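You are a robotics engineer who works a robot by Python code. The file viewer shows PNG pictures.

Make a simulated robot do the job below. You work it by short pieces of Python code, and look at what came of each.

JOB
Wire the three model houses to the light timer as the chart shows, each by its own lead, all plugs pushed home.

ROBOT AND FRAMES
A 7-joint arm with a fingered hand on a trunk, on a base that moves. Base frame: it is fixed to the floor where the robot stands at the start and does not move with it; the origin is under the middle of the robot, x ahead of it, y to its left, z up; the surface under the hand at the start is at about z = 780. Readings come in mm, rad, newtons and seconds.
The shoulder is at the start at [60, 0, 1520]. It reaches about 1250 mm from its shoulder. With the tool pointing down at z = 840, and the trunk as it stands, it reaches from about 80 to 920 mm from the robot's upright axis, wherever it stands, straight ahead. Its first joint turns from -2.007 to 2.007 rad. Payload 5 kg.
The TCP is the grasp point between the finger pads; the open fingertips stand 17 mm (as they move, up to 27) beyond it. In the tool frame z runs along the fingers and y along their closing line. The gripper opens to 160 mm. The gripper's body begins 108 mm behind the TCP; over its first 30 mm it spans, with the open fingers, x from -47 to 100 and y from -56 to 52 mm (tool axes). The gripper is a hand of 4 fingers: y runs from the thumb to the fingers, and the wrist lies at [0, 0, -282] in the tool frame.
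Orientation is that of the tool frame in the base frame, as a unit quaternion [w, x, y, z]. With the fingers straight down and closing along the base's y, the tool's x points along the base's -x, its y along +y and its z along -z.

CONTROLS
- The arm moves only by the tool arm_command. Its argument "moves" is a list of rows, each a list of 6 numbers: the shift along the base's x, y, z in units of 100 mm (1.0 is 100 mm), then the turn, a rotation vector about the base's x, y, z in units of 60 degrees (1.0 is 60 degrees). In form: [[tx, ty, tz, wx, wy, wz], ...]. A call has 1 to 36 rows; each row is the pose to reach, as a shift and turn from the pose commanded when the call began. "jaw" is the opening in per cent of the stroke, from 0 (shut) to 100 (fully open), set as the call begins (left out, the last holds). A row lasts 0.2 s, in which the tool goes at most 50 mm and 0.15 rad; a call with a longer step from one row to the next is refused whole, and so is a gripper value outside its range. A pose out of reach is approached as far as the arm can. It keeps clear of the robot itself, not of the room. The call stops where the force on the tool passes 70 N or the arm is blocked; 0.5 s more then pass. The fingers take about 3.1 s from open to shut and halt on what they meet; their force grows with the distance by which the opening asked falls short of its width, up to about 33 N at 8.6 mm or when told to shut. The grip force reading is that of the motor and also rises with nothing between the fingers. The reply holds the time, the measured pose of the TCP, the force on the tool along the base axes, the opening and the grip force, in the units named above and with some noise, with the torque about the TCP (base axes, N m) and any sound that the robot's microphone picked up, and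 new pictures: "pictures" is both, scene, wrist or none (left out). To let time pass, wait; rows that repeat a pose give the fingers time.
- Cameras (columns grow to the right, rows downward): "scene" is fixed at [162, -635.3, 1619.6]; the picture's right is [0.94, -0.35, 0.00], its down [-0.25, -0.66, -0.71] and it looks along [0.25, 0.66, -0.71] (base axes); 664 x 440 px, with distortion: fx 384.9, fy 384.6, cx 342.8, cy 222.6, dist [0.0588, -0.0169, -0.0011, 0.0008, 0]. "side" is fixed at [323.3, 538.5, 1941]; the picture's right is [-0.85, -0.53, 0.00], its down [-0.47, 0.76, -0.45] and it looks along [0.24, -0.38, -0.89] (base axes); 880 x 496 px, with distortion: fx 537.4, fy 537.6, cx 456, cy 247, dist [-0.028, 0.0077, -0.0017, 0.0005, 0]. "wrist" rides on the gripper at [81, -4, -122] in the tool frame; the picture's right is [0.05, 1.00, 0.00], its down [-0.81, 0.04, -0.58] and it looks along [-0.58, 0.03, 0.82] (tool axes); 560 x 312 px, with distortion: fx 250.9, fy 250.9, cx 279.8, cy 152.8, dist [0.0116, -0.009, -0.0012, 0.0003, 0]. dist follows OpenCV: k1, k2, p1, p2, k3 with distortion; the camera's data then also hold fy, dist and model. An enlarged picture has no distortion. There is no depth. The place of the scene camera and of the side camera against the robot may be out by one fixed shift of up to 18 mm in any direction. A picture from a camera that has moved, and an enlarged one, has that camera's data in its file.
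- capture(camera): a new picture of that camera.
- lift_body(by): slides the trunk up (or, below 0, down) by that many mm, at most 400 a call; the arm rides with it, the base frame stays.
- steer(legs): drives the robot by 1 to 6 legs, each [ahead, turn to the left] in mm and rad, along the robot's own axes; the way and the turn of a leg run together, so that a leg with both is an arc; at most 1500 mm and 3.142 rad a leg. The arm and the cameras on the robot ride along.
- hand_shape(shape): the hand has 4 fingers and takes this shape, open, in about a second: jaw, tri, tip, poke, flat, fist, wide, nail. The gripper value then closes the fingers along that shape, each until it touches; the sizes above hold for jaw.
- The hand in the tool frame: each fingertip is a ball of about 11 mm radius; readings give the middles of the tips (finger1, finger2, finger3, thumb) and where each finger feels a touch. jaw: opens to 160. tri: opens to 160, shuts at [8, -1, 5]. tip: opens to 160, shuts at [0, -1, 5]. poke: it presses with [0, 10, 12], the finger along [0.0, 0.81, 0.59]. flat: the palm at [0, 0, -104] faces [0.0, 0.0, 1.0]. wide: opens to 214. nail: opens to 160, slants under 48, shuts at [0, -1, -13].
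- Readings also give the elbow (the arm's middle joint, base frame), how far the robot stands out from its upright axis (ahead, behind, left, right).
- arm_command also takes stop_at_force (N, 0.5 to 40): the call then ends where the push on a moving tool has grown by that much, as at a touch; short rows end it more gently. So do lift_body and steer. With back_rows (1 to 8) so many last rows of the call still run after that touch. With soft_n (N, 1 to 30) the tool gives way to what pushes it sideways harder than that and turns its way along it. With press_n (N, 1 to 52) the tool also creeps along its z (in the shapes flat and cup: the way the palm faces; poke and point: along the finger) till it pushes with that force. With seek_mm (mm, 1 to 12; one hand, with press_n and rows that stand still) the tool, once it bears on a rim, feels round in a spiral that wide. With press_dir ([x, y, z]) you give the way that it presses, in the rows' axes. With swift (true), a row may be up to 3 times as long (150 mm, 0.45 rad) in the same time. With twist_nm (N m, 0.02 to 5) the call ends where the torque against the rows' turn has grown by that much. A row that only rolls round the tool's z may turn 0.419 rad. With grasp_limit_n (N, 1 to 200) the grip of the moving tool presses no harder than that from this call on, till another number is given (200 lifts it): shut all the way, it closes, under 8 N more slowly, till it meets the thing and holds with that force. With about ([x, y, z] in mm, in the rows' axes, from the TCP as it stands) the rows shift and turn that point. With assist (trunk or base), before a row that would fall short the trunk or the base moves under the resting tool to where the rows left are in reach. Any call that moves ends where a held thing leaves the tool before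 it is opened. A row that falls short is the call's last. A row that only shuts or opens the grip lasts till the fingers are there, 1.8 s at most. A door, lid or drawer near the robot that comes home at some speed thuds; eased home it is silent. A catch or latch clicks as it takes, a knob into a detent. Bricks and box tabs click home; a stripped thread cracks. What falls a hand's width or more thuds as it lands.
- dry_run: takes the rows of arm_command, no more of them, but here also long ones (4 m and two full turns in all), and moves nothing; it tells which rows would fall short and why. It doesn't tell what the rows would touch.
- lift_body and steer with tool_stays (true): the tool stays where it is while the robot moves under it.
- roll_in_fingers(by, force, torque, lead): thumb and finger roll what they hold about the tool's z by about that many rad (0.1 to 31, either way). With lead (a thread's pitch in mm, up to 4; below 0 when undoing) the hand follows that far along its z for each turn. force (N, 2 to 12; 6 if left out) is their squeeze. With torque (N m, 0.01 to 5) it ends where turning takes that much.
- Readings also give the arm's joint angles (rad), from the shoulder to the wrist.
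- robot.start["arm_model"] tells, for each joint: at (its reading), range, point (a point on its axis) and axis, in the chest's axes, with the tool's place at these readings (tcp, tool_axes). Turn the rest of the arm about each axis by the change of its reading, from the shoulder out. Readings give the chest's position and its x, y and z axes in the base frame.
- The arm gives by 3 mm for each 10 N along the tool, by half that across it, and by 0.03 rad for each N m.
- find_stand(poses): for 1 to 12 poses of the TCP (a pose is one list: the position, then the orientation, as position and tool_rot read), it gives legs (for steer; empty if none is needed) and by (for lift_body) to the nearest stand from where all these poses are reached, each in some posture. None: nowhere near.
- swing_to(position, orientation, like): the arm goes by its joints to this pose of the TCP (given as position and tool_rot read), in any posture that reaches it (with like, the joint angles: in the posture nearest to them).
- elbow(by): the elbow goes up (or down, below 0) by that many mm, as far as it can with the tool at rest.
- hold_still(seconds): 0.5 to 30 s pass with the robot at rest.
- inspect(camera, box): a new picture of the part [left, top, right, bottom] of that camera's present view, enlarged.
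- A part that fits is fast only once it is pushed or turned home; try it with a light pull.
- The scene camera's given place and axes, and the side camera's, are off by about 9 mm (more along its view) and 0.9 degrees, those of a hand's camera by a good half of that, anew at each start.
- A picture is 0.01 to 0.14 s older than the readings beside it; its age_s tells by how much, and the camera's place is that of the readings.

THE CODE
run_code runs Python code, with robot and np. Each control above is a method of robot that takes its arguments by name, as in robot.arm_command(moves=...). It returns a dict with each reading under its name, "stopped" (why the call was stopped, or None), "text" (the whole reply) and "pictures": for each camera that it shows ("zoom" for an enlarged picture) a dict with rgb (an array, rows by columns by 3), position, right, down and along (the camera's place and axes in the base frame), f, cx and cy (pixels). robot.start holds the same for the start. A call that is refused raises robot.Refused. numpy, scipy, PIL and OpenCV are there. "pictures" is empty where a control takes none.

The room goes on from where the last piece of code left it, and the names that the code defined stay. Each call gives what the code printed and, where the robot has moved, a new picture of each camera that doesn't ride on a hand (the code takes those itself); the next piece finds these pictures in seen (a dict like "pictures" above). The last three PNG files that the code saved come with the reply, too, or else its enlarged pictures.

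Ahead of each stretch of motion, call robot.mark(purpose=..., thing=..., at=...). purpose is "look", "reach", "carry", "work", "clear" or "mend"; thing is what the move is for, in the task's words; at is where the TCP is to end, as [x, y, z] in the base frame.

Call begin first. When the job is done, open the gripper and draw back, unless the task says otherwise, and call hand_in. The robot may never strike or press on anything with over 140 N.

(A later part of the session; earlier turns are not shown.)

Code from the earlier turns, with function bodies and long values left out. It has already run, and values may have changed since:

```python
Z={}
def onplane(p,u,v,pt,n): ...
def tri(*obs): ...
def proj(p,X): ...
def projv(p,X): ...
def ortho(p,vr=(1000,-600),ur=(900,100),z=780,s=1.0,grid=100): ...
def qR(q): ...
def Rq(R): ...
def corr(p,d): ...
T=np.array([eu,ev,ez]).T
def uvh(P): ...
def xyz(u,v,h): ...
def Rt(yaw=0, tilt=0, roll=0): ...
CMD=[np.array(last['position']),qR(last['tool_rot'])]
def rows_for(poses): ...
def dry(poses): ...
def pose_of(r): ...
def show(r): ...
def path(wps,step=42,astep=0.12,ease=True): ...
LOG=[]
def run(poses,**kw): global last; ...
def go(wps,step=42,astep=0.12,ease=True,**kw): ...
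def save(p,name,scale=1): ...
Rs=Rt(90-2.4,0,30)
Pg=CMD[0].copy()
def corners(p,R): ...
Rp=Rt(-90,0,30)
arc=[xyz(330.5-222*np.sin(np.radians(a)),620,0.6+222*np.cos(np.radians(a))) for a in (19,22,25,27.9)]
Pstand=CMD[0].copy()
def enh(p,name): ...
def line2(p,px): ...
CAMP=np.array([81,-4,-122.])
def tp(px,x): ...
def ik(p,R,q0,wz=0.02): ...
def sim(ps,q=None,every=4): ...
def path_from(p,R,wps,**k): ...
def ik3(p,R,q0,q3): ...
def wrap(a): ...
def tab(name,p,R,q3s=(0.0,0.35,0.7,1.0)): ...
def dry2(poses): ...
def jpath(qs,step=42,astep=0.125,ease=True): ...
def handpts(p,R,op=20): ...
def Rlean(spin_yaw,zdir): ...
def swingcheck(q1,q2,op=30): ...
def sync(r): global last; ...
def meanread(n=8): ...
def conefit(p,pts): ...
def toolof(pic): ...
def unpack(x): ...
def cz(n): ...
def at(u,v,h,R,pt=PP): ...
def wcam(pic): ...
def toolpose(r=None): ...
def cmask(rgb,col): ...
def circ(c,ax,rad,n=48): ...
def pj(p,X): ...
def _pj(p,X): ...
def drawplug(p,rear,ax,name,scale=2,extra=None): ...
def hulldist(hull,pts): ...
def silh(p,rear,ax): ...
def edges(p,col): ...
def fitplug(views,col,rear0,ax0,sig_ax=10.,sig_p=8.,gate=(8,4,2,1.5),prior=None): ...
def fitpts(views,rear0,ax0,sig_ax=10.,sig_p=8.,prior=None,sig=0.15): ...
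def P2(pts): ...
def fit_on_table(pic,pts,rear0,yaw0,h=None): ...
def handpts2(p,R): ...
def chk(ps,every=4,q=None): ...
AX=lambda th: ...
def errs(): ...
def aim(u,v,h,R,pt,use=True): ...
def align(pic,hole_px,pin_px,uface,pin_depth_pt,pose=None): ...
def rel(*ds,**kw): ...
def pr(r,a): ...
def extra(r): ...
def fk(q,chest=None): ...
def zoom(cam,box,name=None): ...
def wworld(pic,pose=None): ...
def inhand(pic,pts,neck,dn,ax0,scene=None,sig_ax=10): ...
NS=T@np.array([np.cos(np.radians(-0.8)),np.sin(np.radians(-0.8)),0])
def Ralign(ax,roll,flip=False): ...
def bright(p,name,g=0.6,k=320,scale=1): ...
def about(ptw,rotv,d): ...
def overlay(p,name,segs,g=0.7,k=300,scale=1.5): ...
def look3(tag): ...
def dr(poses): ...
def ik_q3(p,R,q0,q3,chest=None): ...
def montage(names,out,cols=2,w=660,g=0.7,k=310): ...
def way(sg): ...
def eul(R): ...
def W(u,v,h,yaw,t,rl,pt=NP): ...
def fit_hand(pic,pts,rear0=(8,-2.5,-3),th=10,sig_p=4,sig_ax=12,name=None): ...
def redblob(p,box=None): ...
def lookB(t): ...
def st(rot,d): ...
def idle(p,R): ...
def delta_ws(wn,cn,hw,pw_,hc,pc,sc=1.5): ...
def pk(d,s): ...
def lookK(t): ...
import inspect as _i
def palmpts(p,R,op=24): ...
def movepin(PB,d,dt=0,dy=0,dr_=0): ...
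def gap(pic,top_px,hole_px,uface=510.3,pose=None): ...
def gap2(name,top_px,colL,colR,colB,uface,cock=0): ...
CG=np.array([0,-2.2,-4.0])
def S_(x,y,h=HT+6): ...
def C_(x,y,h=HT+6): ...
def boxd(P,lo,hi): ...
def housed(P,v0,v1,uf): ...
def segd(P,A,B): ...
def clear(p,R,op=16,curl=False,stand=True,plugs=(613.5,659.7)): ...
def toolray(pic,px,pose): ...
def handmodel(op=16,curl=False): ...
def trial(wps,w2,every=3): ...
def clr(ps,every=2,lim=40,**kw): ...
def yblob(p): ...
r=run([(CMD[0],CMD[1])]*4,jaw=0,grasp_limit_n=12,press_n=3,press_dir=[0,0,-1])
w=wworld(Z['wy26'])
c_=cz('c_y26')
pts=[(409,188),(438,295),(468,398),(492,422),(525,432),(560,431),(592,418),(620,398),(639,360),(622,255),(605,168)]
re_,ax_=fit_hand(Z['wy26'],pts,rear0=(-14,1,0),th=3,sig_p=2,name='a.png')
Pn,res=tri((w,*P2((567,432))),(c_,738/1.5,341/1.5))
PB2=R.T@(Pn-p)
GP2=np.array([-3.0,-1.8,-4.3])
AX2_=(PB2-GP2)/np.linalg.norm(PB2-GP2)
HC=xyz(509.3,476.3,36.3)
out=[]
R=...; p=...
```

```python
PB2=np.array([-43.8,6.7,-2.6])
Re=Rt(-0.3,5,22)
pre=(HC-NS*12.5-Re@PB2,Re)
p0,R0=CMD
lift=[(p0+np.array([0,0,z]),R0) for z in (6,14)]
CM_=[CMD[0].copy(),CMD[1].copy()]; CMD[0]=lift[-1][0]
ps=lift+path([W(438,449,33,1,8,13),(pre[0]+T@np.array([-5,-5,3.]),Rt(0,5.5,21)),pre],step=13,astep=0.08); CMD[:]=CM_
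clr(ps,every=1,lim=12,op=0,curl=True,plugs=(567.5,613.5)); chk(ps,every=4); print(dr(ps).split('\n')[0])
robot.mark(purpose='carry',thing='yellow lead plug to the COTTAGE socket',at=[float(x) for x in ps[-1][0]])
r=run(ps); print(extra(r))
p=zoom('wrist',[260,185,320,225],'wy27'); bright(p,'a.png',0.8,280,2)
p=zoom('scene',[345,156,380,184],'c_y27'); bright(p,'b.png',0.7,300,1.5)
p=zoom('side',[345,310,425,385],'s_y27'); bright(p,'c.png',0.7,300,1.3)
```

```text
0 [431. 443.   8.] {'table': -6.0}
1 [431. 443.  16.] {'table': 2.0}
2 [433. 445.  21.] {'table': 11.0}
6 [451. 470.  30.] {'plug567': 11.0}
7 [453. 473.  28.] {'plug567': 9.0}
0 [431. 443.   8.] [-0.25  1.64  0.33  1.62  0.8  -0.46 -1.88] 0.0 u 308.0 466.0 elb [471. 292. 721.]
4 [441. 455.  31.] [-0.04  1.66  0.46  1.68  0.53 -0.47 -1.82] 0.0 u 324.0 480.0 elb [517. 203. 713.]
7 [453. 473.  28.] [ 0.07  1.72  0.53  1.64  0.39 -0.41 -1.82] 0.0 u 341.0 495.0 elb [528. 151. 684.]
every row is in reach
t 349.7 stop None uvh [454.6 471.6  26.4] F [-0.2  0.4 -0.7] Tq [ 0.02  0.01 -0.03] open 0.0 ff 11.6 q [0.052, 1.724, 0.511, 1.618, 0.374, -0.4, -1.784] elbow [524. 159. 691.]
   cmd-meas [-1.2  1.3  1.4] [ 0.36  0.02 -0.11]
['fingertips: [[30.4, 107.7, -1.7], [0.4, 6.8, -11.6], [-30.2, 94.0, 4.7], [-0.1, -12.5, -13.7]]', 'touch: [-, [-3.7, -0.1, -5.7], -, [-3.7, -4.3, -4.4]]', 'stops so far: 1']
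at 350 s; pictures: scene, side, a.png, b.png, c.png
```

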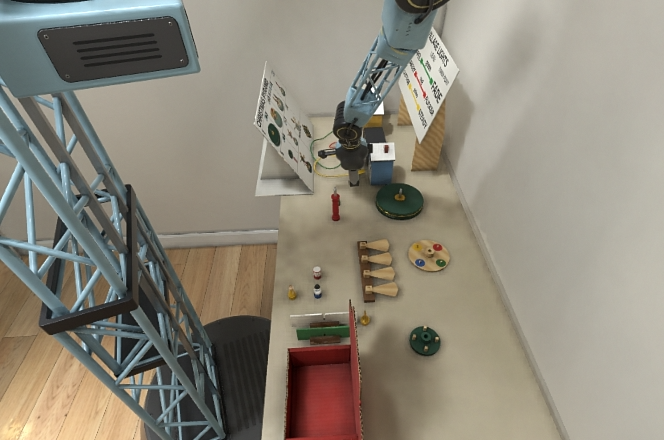

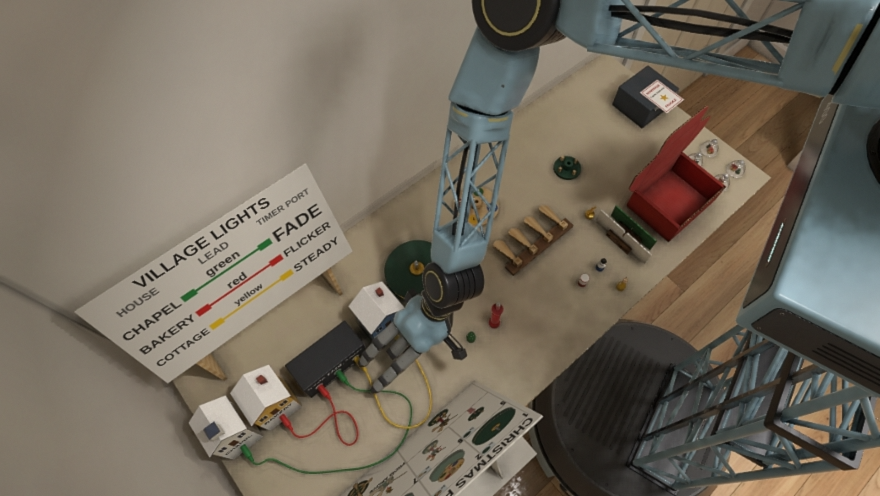

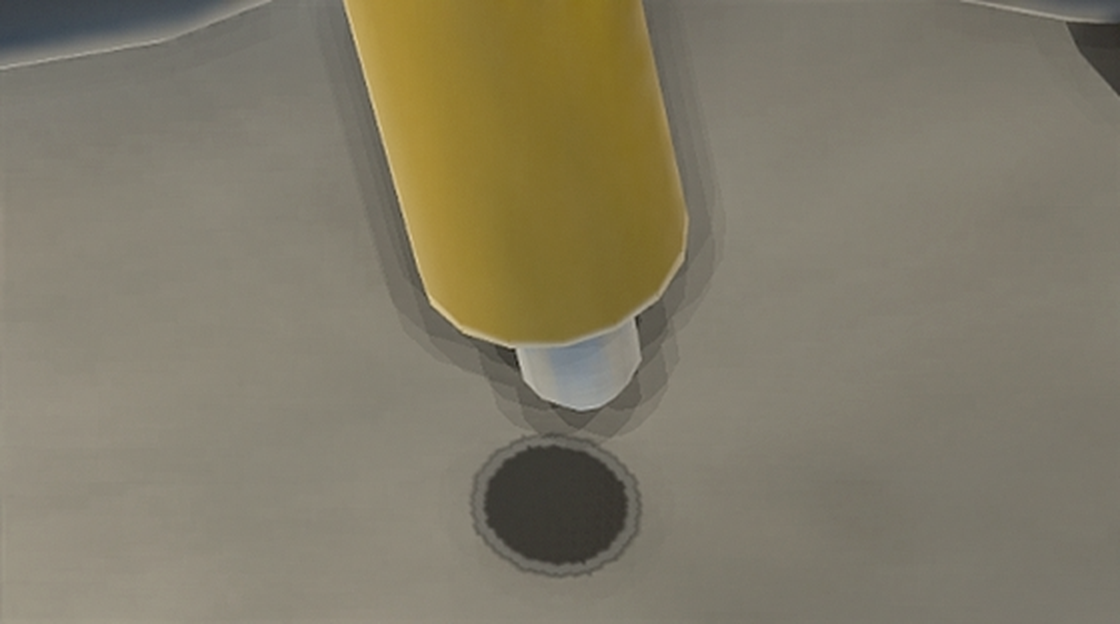

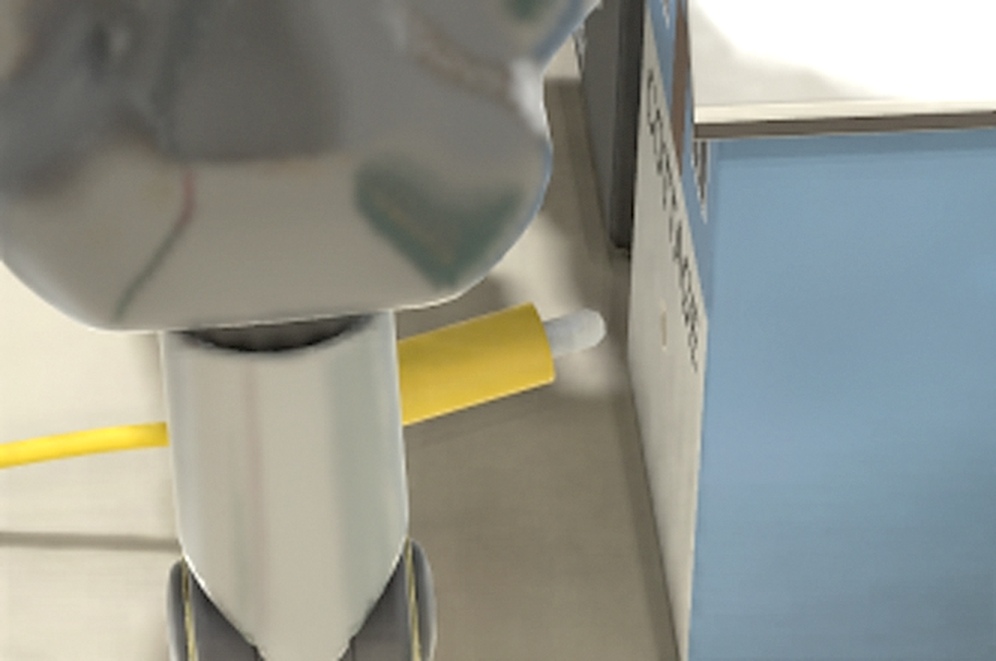

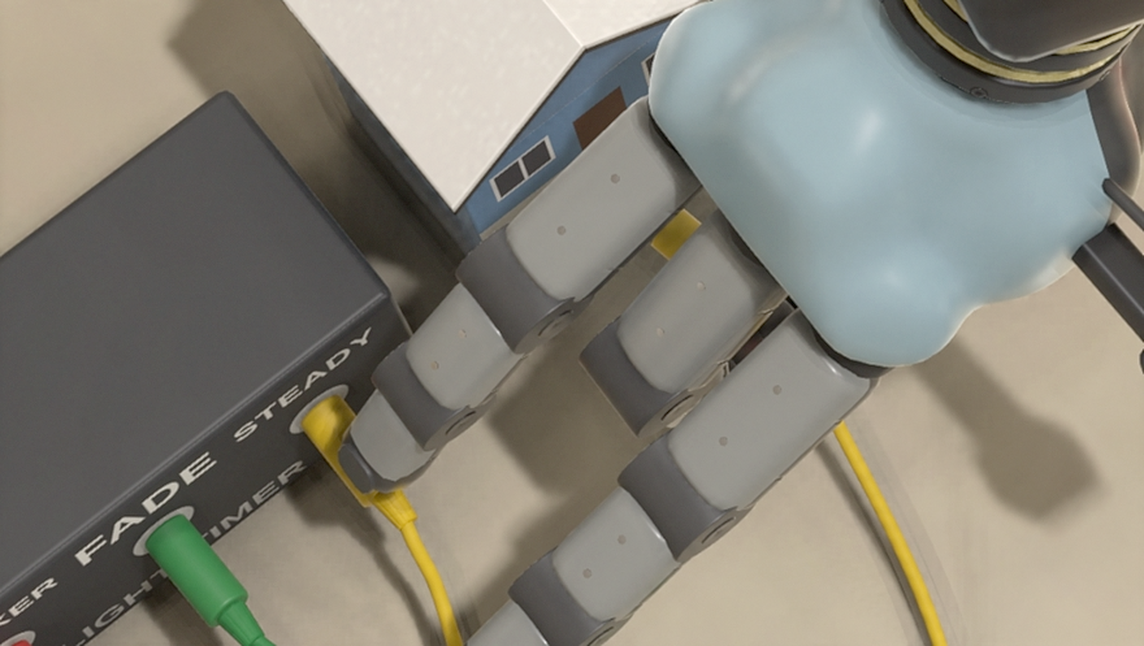

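```python
d=delta_ws('wy27','c_y27',(556,505),(580,349),(664,330),(587,328))
p,R=toolpose(); w=wworld(Z['wy27']); c_=cz('c_y27')
H_,_=tri((w,*P2((556,505))),(c_,664/1.5,330/1.5)); Pn,_=tri((w,*P2((580,349))),(c_,587/1.5,328/1.5))
PB2=R.T@(Pn-p); print('pin in tool',PB2.round(1),eul(R))
print(clear(p+T@d+NS*0.7,R,op=0,curl=True,plugs=(567.5,613.5)))
t1=movepin(PB2,(d[0]-5.0,d[1],d[2]))
robot.mark(purpose='carry',thing='yellow lead plug to the COTTAGE socket',at=[float(x) for x in t1[0]])
r=go([t1],step=3.5); print(extra(r))
p=zoom('wrist',[260,185,320,225],'wy28'); bright(p,'a.png',0.8,280,2)
p=zoom('scene',[345,156,380,184],'c_y28'); bright(p,'b.png',0.7,300,1.5)
```

```text
hole [509.  474.8  35.9] [1.3 1.3] pin [497.8 475.4  36.1] [0.9 0.9] delta [11.2 -0.5 -0.2]
pin in tool [-43.3   6.7  -3.6] [-0.11 21.68  5.18]
{'table': 14.0, 'timer': 2.0, 'cottage': 1.0, 'bakery': 138.0, 'column': 84.0, 'tree': 62.0, 'disc': 50.0, 'stand': 88.0, 'plug567': 7.0, 'plug613': 41.0}
t 350.7 stop None uvh [460.1 469.3  25.7] F [-0.3  0.5 -0.1] Tq [-0.03  0.01  0.01] open 0.0 ff 12.1 q [0.061, 1.726, 0.515, 1.609, 0.384, -0.389, -1.805] elbow [527. 151. 691.]
   cmd-meas [-0.6  3.1  1.9] [ 0.24  0.16 -0.08]
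['fingertips: [[30.4, 107.7, -1.7], [0.4, 6.8, -11.6], [-30.2, 94.0, 4.7], [-0.1, -12.5, -13.7]]', 'touch: [-, [-4.3, -0.3, -4.8], -, [-4.5, -4.4, -5.3]]', 'stops so far: 1']
at 351 s; pictures: scene, side, a.png, b.png
```

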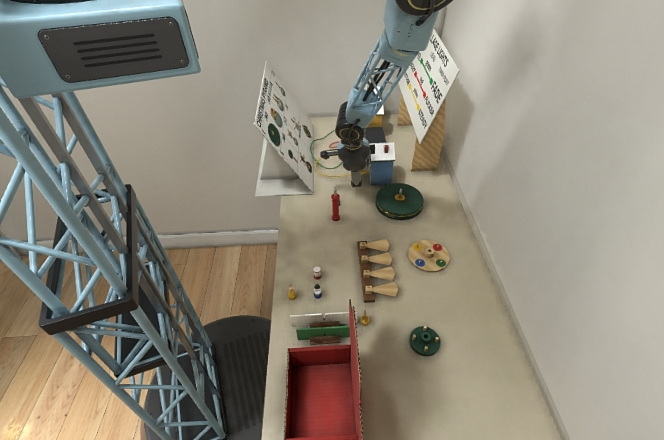

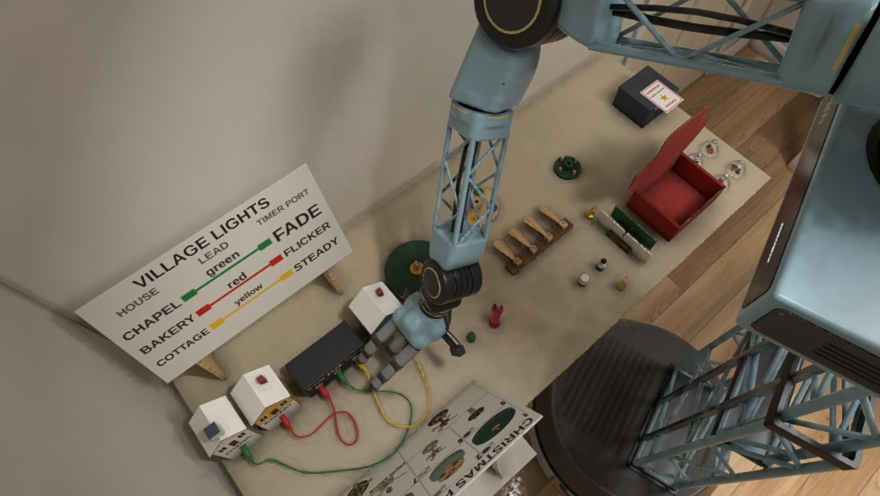

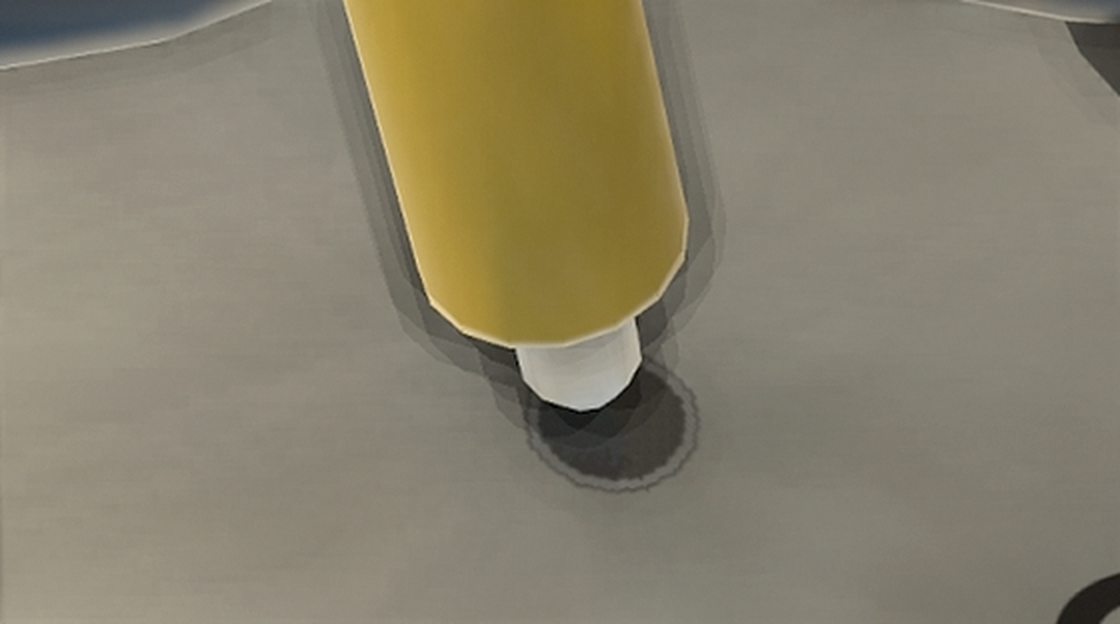

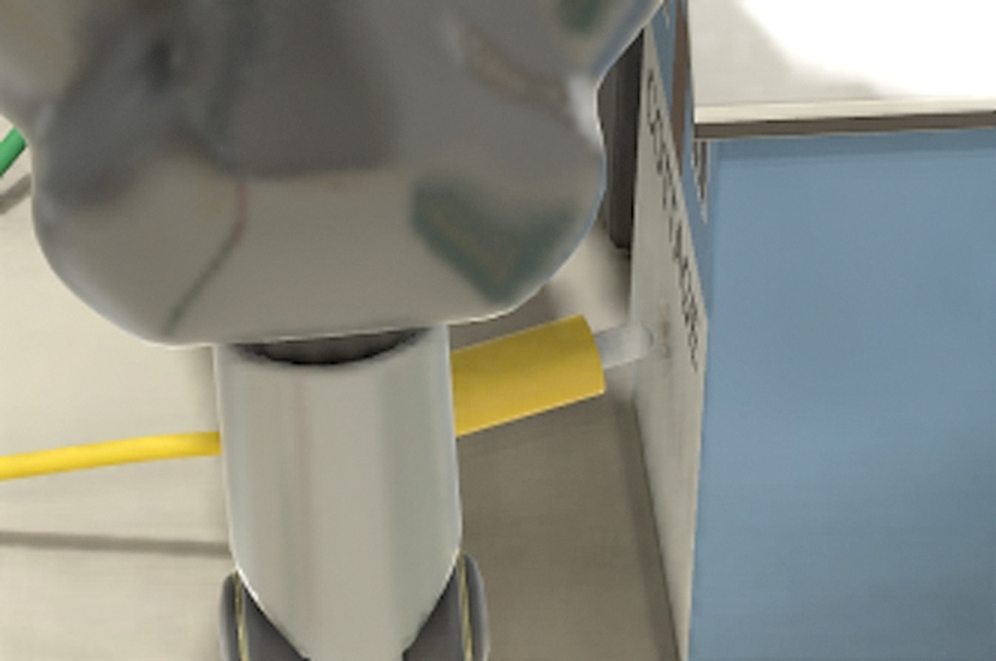

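```python
d=delta_ws('wy28','c_y28',(612,420),(580,349),(664,330),(637,340))
hole,pin=align(Z['wy28'],(612,420),(580,349),509.0,PB2)
d2=T.T@(hole-pin); dd=(d+d2)/2; print(dd.round(1))
lat=np.array([0,dd[1]*0.85,dd[2]*0.8])
ps=[movepin(PB2,lat*f+np.array([du,0,0]),dt=dt) for du,f,dt in [(0.4,0.8,0.4),(1.4,1,0.8),(3.0,1,0.8),(4.7,1,0.8),(dd[0]+2.1,1,0.8)]]
robot.mark(purpose='work',thing='yellow lead plug into the COTTAGE socket',at=[float(x) for x in ps[-1][0]])
r=run(ps); print(extra(r))
p=zoom('wrist',[260,185,320,225],'wy29'); bright(p,'a.png',0.8,280,2)
p=zoom('scene',[345,156,380,184],'c_y29'); bright(p,'b.png',0.7,300,1.5)
p=zoom('side',[345,310,425,385],'s_y29'); bright(p,'c.png',0.7,300,1.3)
```

```text
hole [509.1 475.6  35.4] [1.3 1.3] pin [505.1 474.5  34.3] [1. 1.] delta [4.1 1.2 1.1]
hole [509.  476.2  36.7] pin ball [503.7 474.4  36.2] tool [-43.6   7.4  -4. ] delta [5.3 1.8 0.5]
[4.7 1.5 0.8]
t 351.9 stop None uvh [465.2 474.   25.5] F [-5.4 -0.4 -0.3] Tq [0.01 0.01 0.  ] open 0.0 ff 12.1 q [0.056, 1.728, 0.515, 1.604, 0.382, -0.405, -1.798] elbow [522. 155. 687.]
   cmd-meas [ 1.3 -0.2  2.2] [0.35 0.15 0.01]
['fingertips: [[30.4, 107.7, -1.7], [0.4, 6.8, -11.6], [-30.2, 94.0, 4.7], [-0.1, -12.5, -13.7]]', 'touch: [-, [-4.1, 0.7, -5.1], -, [-3.8, -4.4, -4.6]]', 'stops so far: 1']
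at 352 s; pictures: scene, side, a.png, b.png, c.png
```

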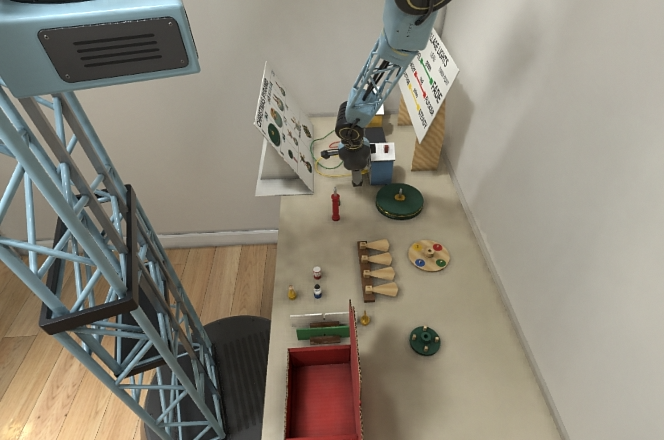

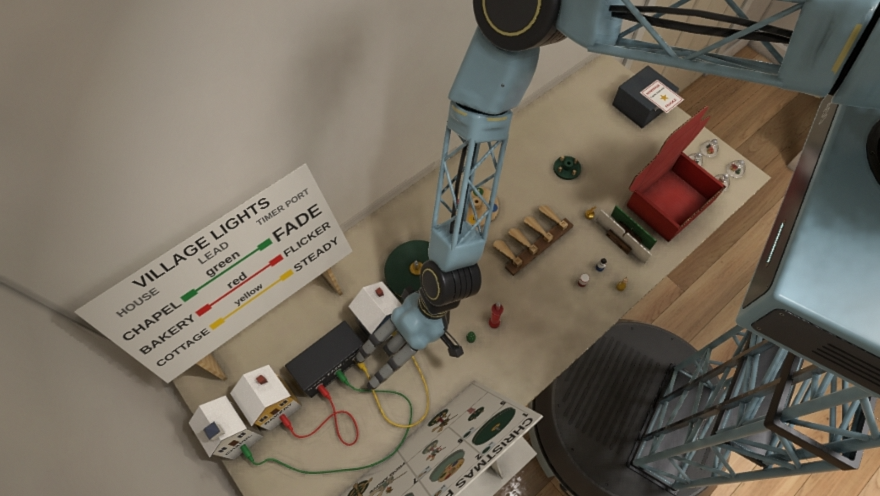

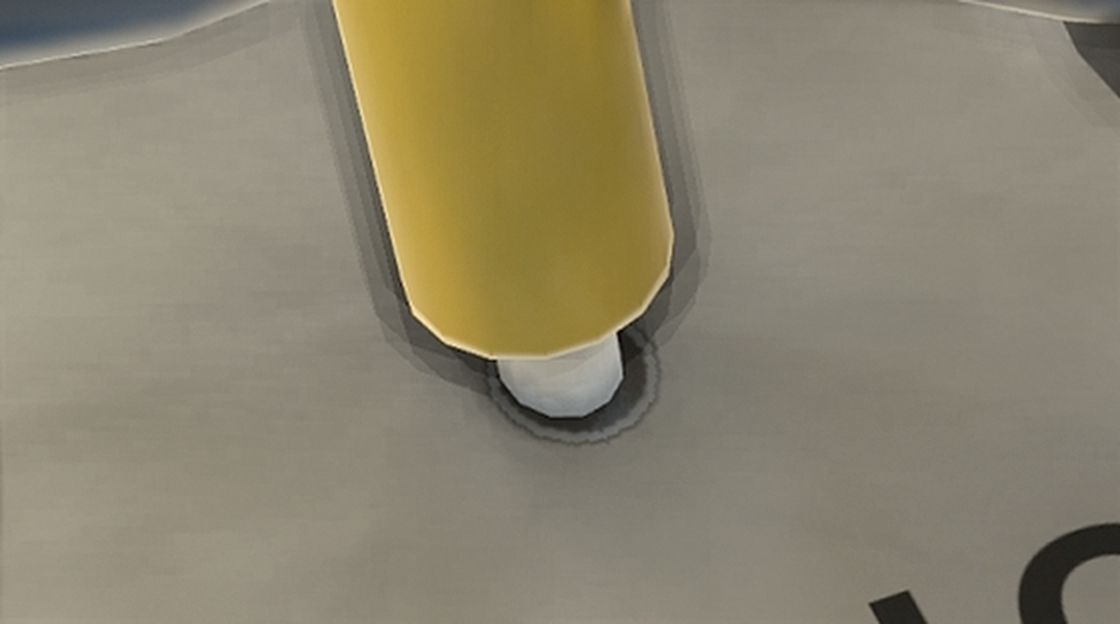

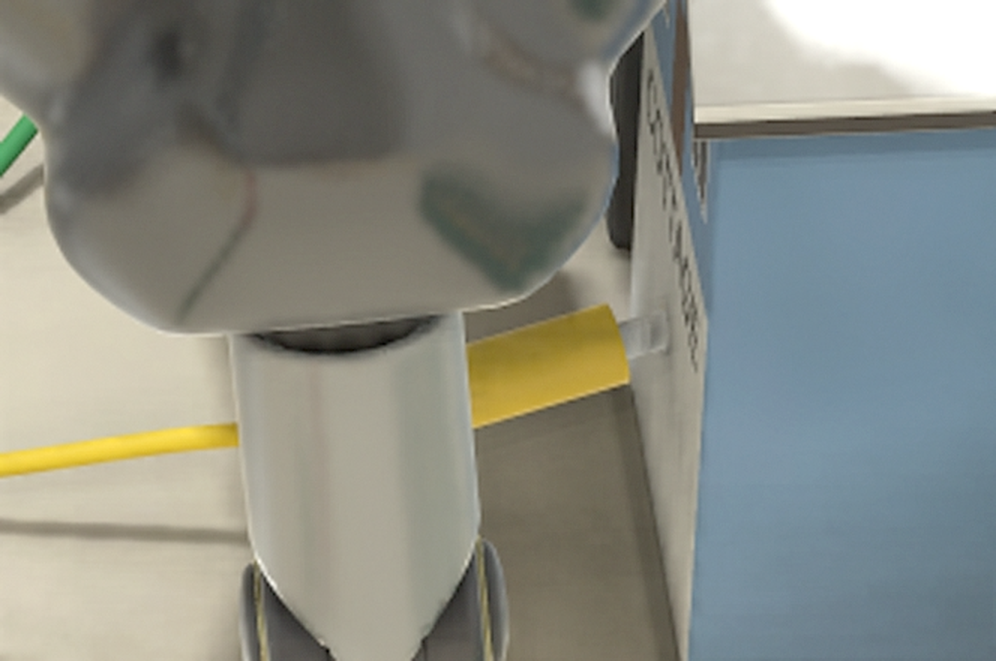

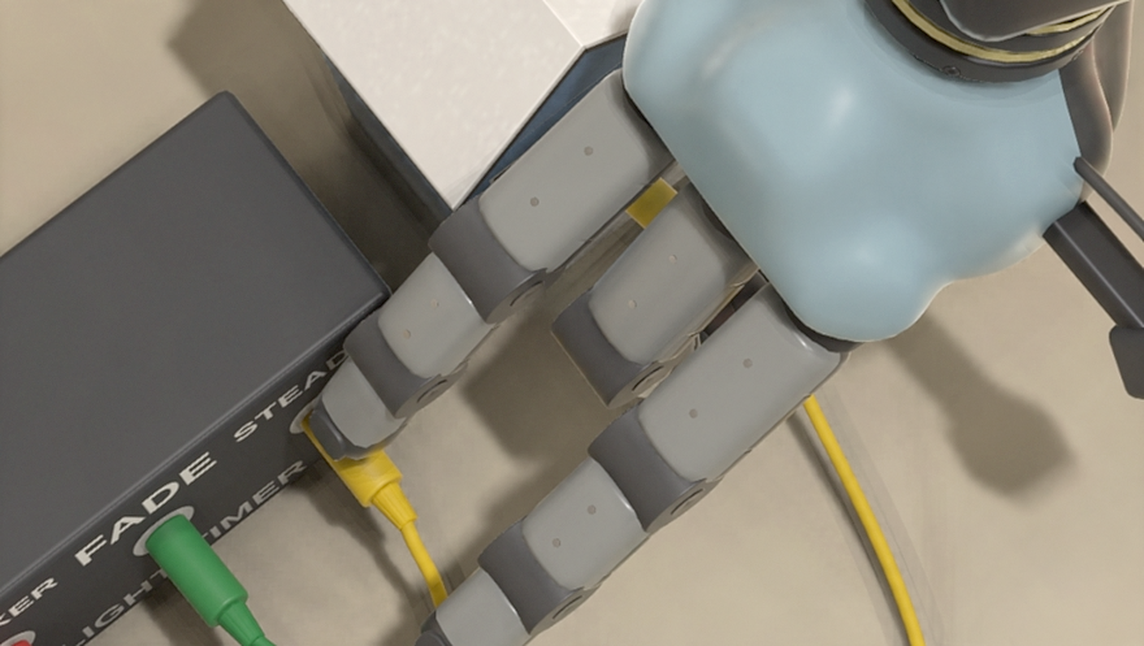

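```python
p,R=toolpose()
PB2=np.array([-43.4,6.2,-4.2]); GP2=np.array([-3.5,-1.8,-4.5])
piv=p+R@PB2; Lg=np.linalg.norm(PB2-GP2); gnow=p+R@GP2; gt=piv-NS*Lg; dg=T.T@(gt-gnow); print('pivot',uvh(piv).round(1),'grip',uvh(gnow).round(1),'shift',dg.round(1))
c=cz('c_y29'); q0=pj(c,np.array([piv-(piv-gnow)/Lg*7,piv-(piv-gnow)/Lg*28])); print('model slope',(q0[0,1]-q0[1,1])/(q0[0,0]-q0[1,0]),'seen',(343-386)/(620-472))
dg=dg+np.array([0.5,0,0.8])
ps=[movepin(GP2,dg*f,dt=3.5*f,dy=6.5*f) for f in (0.08,0.24,0.44,0.64,0.84,1.0)]
print(clear(ps[-1][0]-(CMD[0]-p)+NS*8,ps[-1][1],op=0,curl=True,plugs=(567.5,613.5)))
robot.mark(purpose='work',thing='yellow lead plug into the COTTAGE socket',at=[float(x) for x in ps[-1][0]])
r=run(ps,grasp_limit_n=9); print(extra(r))
p=zoom('wrist',[245,165,315,225],'wy30'); bright(p,'a.png',0.8,290,2)
p=zoom('scene',[345,156,380,184],'c_y30'); bright(p,'b.png',0.7,300,1.5)
p,R=toolpose(); print('grip',uvh(p+R@GP2).round(1),'want',uvh(gt).round(1),eul(R))
```

```text
pivot [507.8 476.   36. ] grip [468.1 470.2  29.4] shift [-1.   6.4  6.6]
model slope -0.27808922556784904 seen -0.2905405405405405
{'table': 19.0, 'timer': 6.0, 'cottage': 6.0, 'bakery': 127.0, 'column': 92.0, 'tree': 77.0, 'disc': 46.0, 'stand': 91.0, 'plug567': 14.0, 'plug613': 36.0}
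t 353.4 stop None uvh [466.5 479.2  33.2] F [-4.4 -0.  -1.9] Tq [-0.01  0.06 -0.03] open 0.0 ff 9.7 q [0.04, 1.712, 0.508, 1.621, 0.33, -0.429, -1.82] elbow [524. 166. 693.]
   cmd-meas [-0.6  0.7  1.7] [0.37 0.12 0.66]
['fingertips: [[30.4, 107.7, -1.7], [0.4, 6.8, -11.6], [-30.2, 94.0, 4.7], [0.0, -12.6, -13.3]]', 'touch: [-, [-3.7, 0.4, -4.6], -, [-5.4, -4.5, -3.2]]', 'stops so far: 1']
grip [469.4 476.2  37.6] want [467.1 476.6  36. ] [ 5.65 21.68  9.47]
at 353 s; pictures: scene, side, a.png, b.png
```

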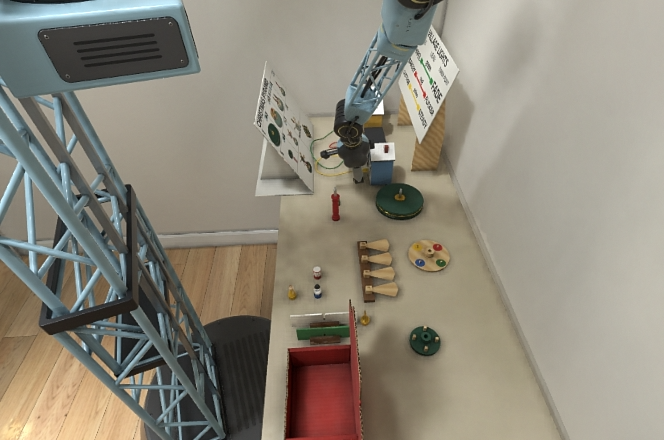

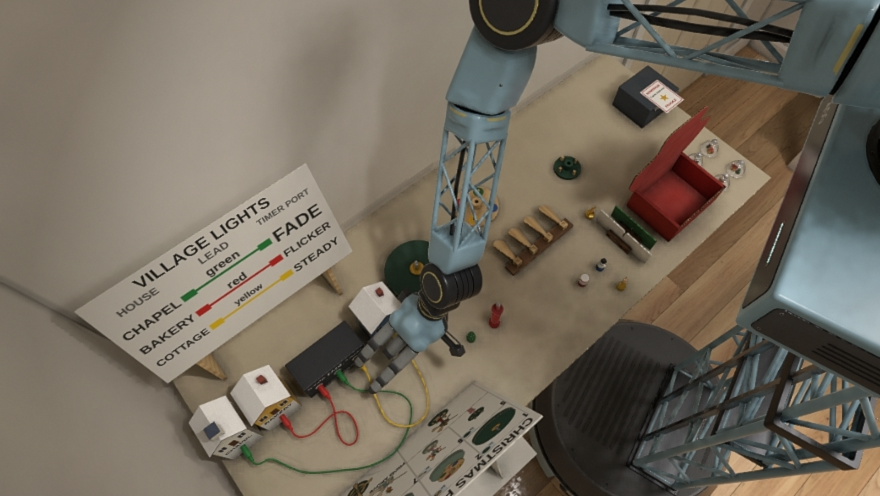

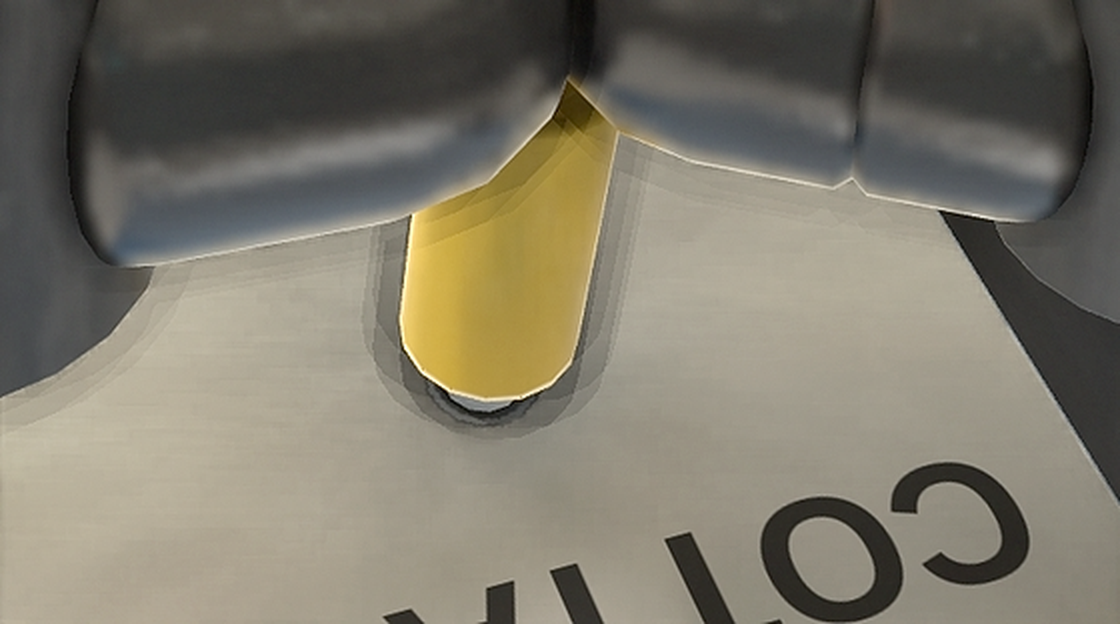

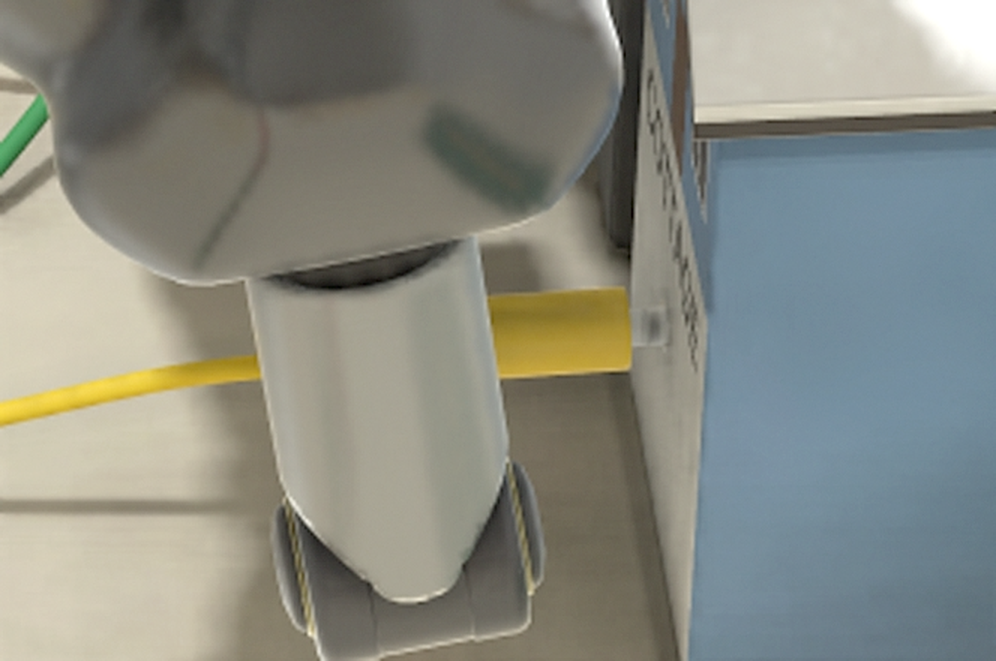

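```python
ps=[movepin(GP2,(du,-0.014*du,0.4),dt=dt) for du,dt in [(0.8,0),(2.4,0),(4.4,-0.3),(6.4,-0.5),(8.3,-0.5),(10.0,-0.5),(11.4,-0.5)]]
robot.mark(purpose='work',thing='yellow lead plug into the COTTAGE socket',at=[float(x) for x in ps[-1][0]])
r=run(ps,grasp_limit_n=22); print(extra(r))
p=zoom('wrist',[245,165,315,225],'wy31'); bright(p,'a.png',0.8,290,2)
p=zoom('scene',[345,156,380,184],'c_y31'); bright(p,'b.png',0.7,300,1.5)
p=zoom('side',[345,310,425,385],'s_y31'); bright(p,'c.png',0.7,300,1.3)
```

```text
t 355.0 stop None uvh [472.2 479.8  35.3] F [-14.9  -1.8   0.7] Tq [ 0.02  0.03 -0.08] open 0.0 ff 22.8 q [0.037, 1.705, 0.497, 1.604, 0.337, -0.387, -1.82] elbow [524. 168. 696.]
   cmd-meas [5.1 0.1 0.1] [ 0.19 -0.33  0.18]
['fingertips: [[30.0, 94.8, 5.4], [0.4, 6.8, -11.6], [-29.8, 95.3, 3.7], [0.0, -12.6, -13.3]]', 'touch: [-, [-4.0, -0.2, -3.7], -, [-5.0, -4.3, -2.6]]', 'heard: snap', 'stops so far: 1']
at 355 s; pictures: scene, side, a.png, b.png, c.png
```

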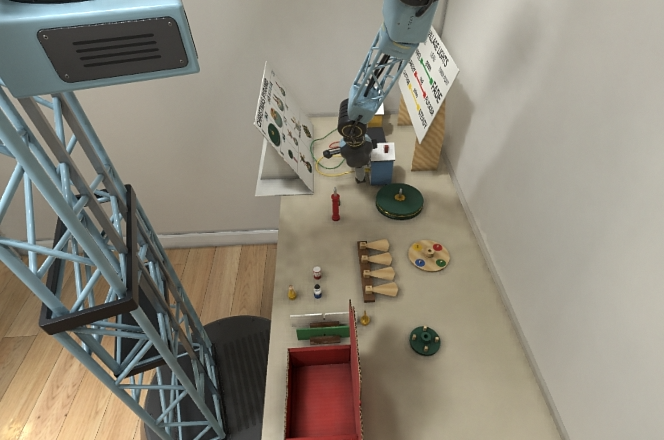

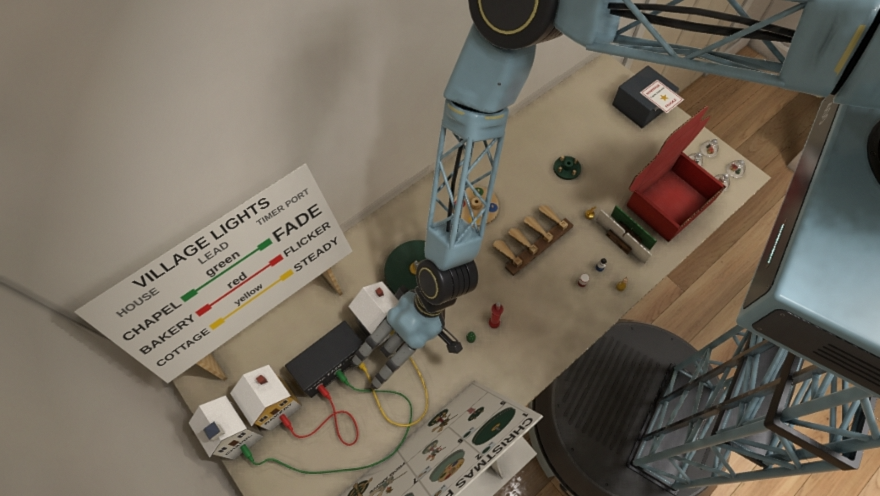

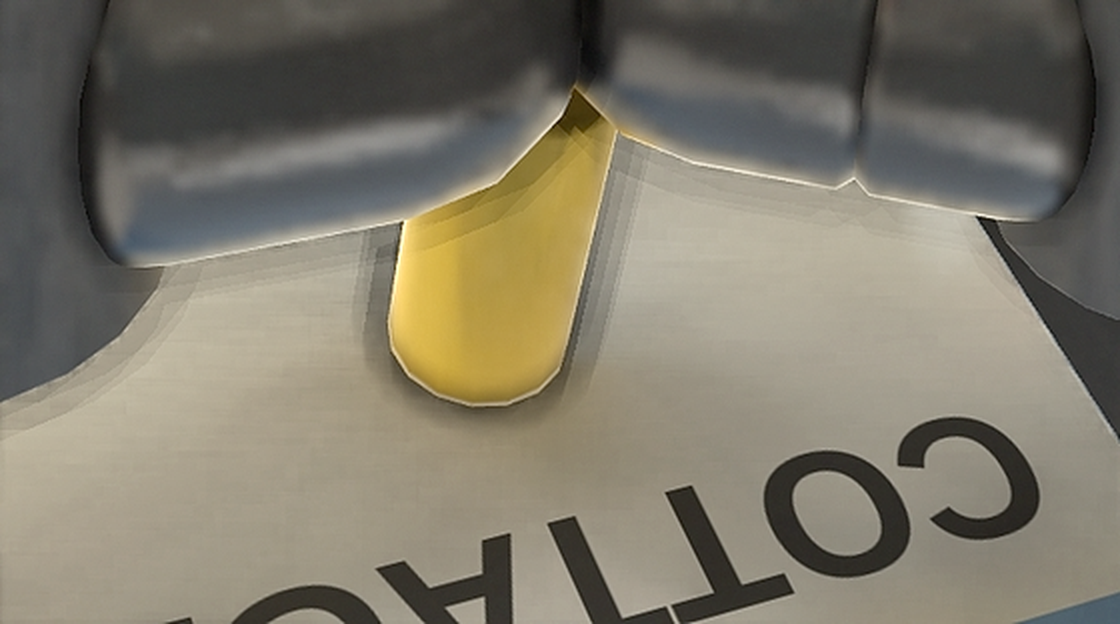

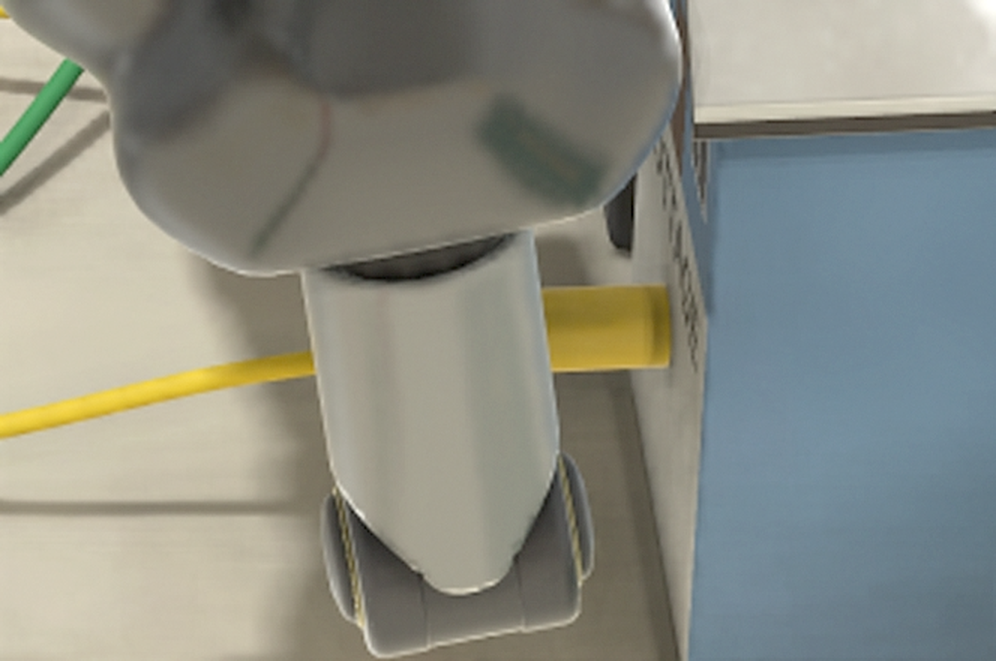

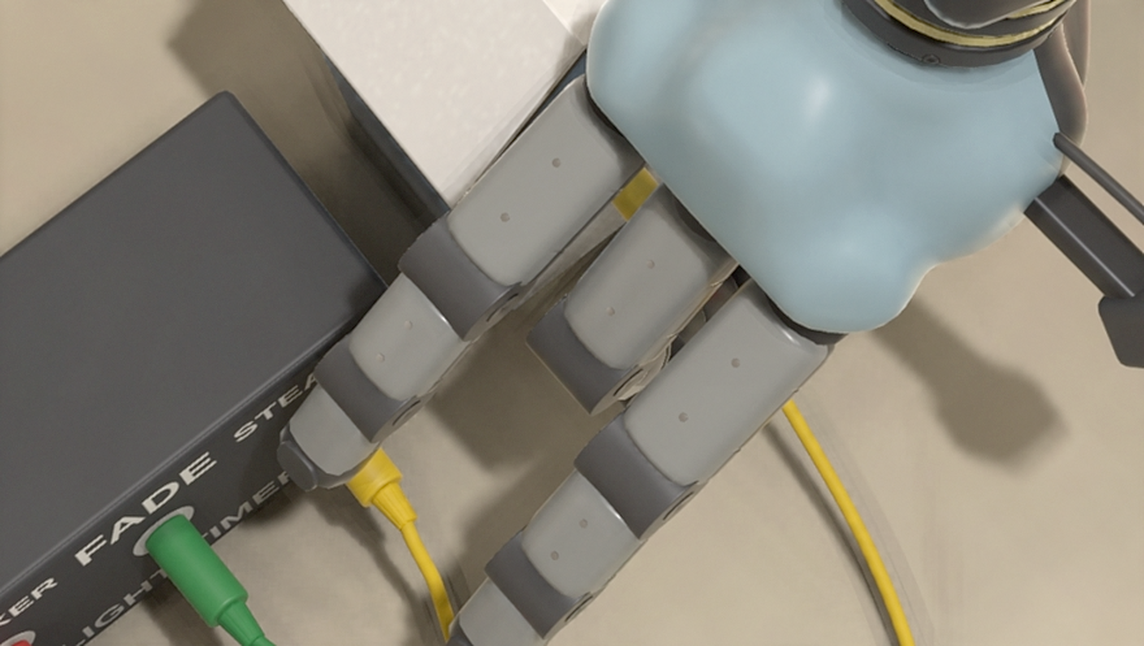

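```python
tgt=CMD[0]-NS*10.5+T@np.array([0,-0.3,0.2])
robot.mark(purpose='work',thing='light pull on yellow plug in the COTTAGE',at=[float(x) for x in tgt])
r=go([(tgt,CMD[1])],step=4.0,ease=False); print(extra(r))
p=zoom('scene',[345,156,380,184],'c_y32'); bright(p,'a.png',0.7,300,1)
montage(['c_stand','c_st2','s_st2','c_st3','c_st4','c_st5','w1','w2','w3','w4','w5','c_hand2'],'b.png',cols=3,w=560)
print(Pg, uvh(Pg), eul(Rs), eul(Rp), uvh(Pstand) if np.shape(Pstand)==(3,) else Pstand)
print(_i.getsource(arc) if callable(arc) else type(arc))
print(len(LOG), LOG[:1])
```

```text
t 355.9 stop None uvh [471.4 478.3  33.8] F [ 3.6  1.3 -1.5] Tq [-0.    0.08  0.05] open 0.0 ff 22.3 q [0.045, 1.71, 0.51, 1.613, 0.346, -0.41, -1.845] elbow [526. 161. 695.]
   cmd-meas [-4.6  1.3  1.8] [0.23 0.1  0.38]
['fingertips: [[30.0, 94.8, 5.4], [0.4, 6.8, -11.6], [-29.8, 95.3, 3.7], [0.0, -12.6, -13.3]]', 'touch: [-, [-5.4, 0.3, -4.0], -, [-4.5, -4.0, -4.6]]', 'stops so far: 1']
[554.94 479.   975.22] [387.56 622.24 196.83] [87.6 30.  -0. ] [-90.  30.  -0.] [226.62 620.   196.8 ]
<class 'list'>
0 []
at 356 s; pictures: scene, side, a.png, b.png
```

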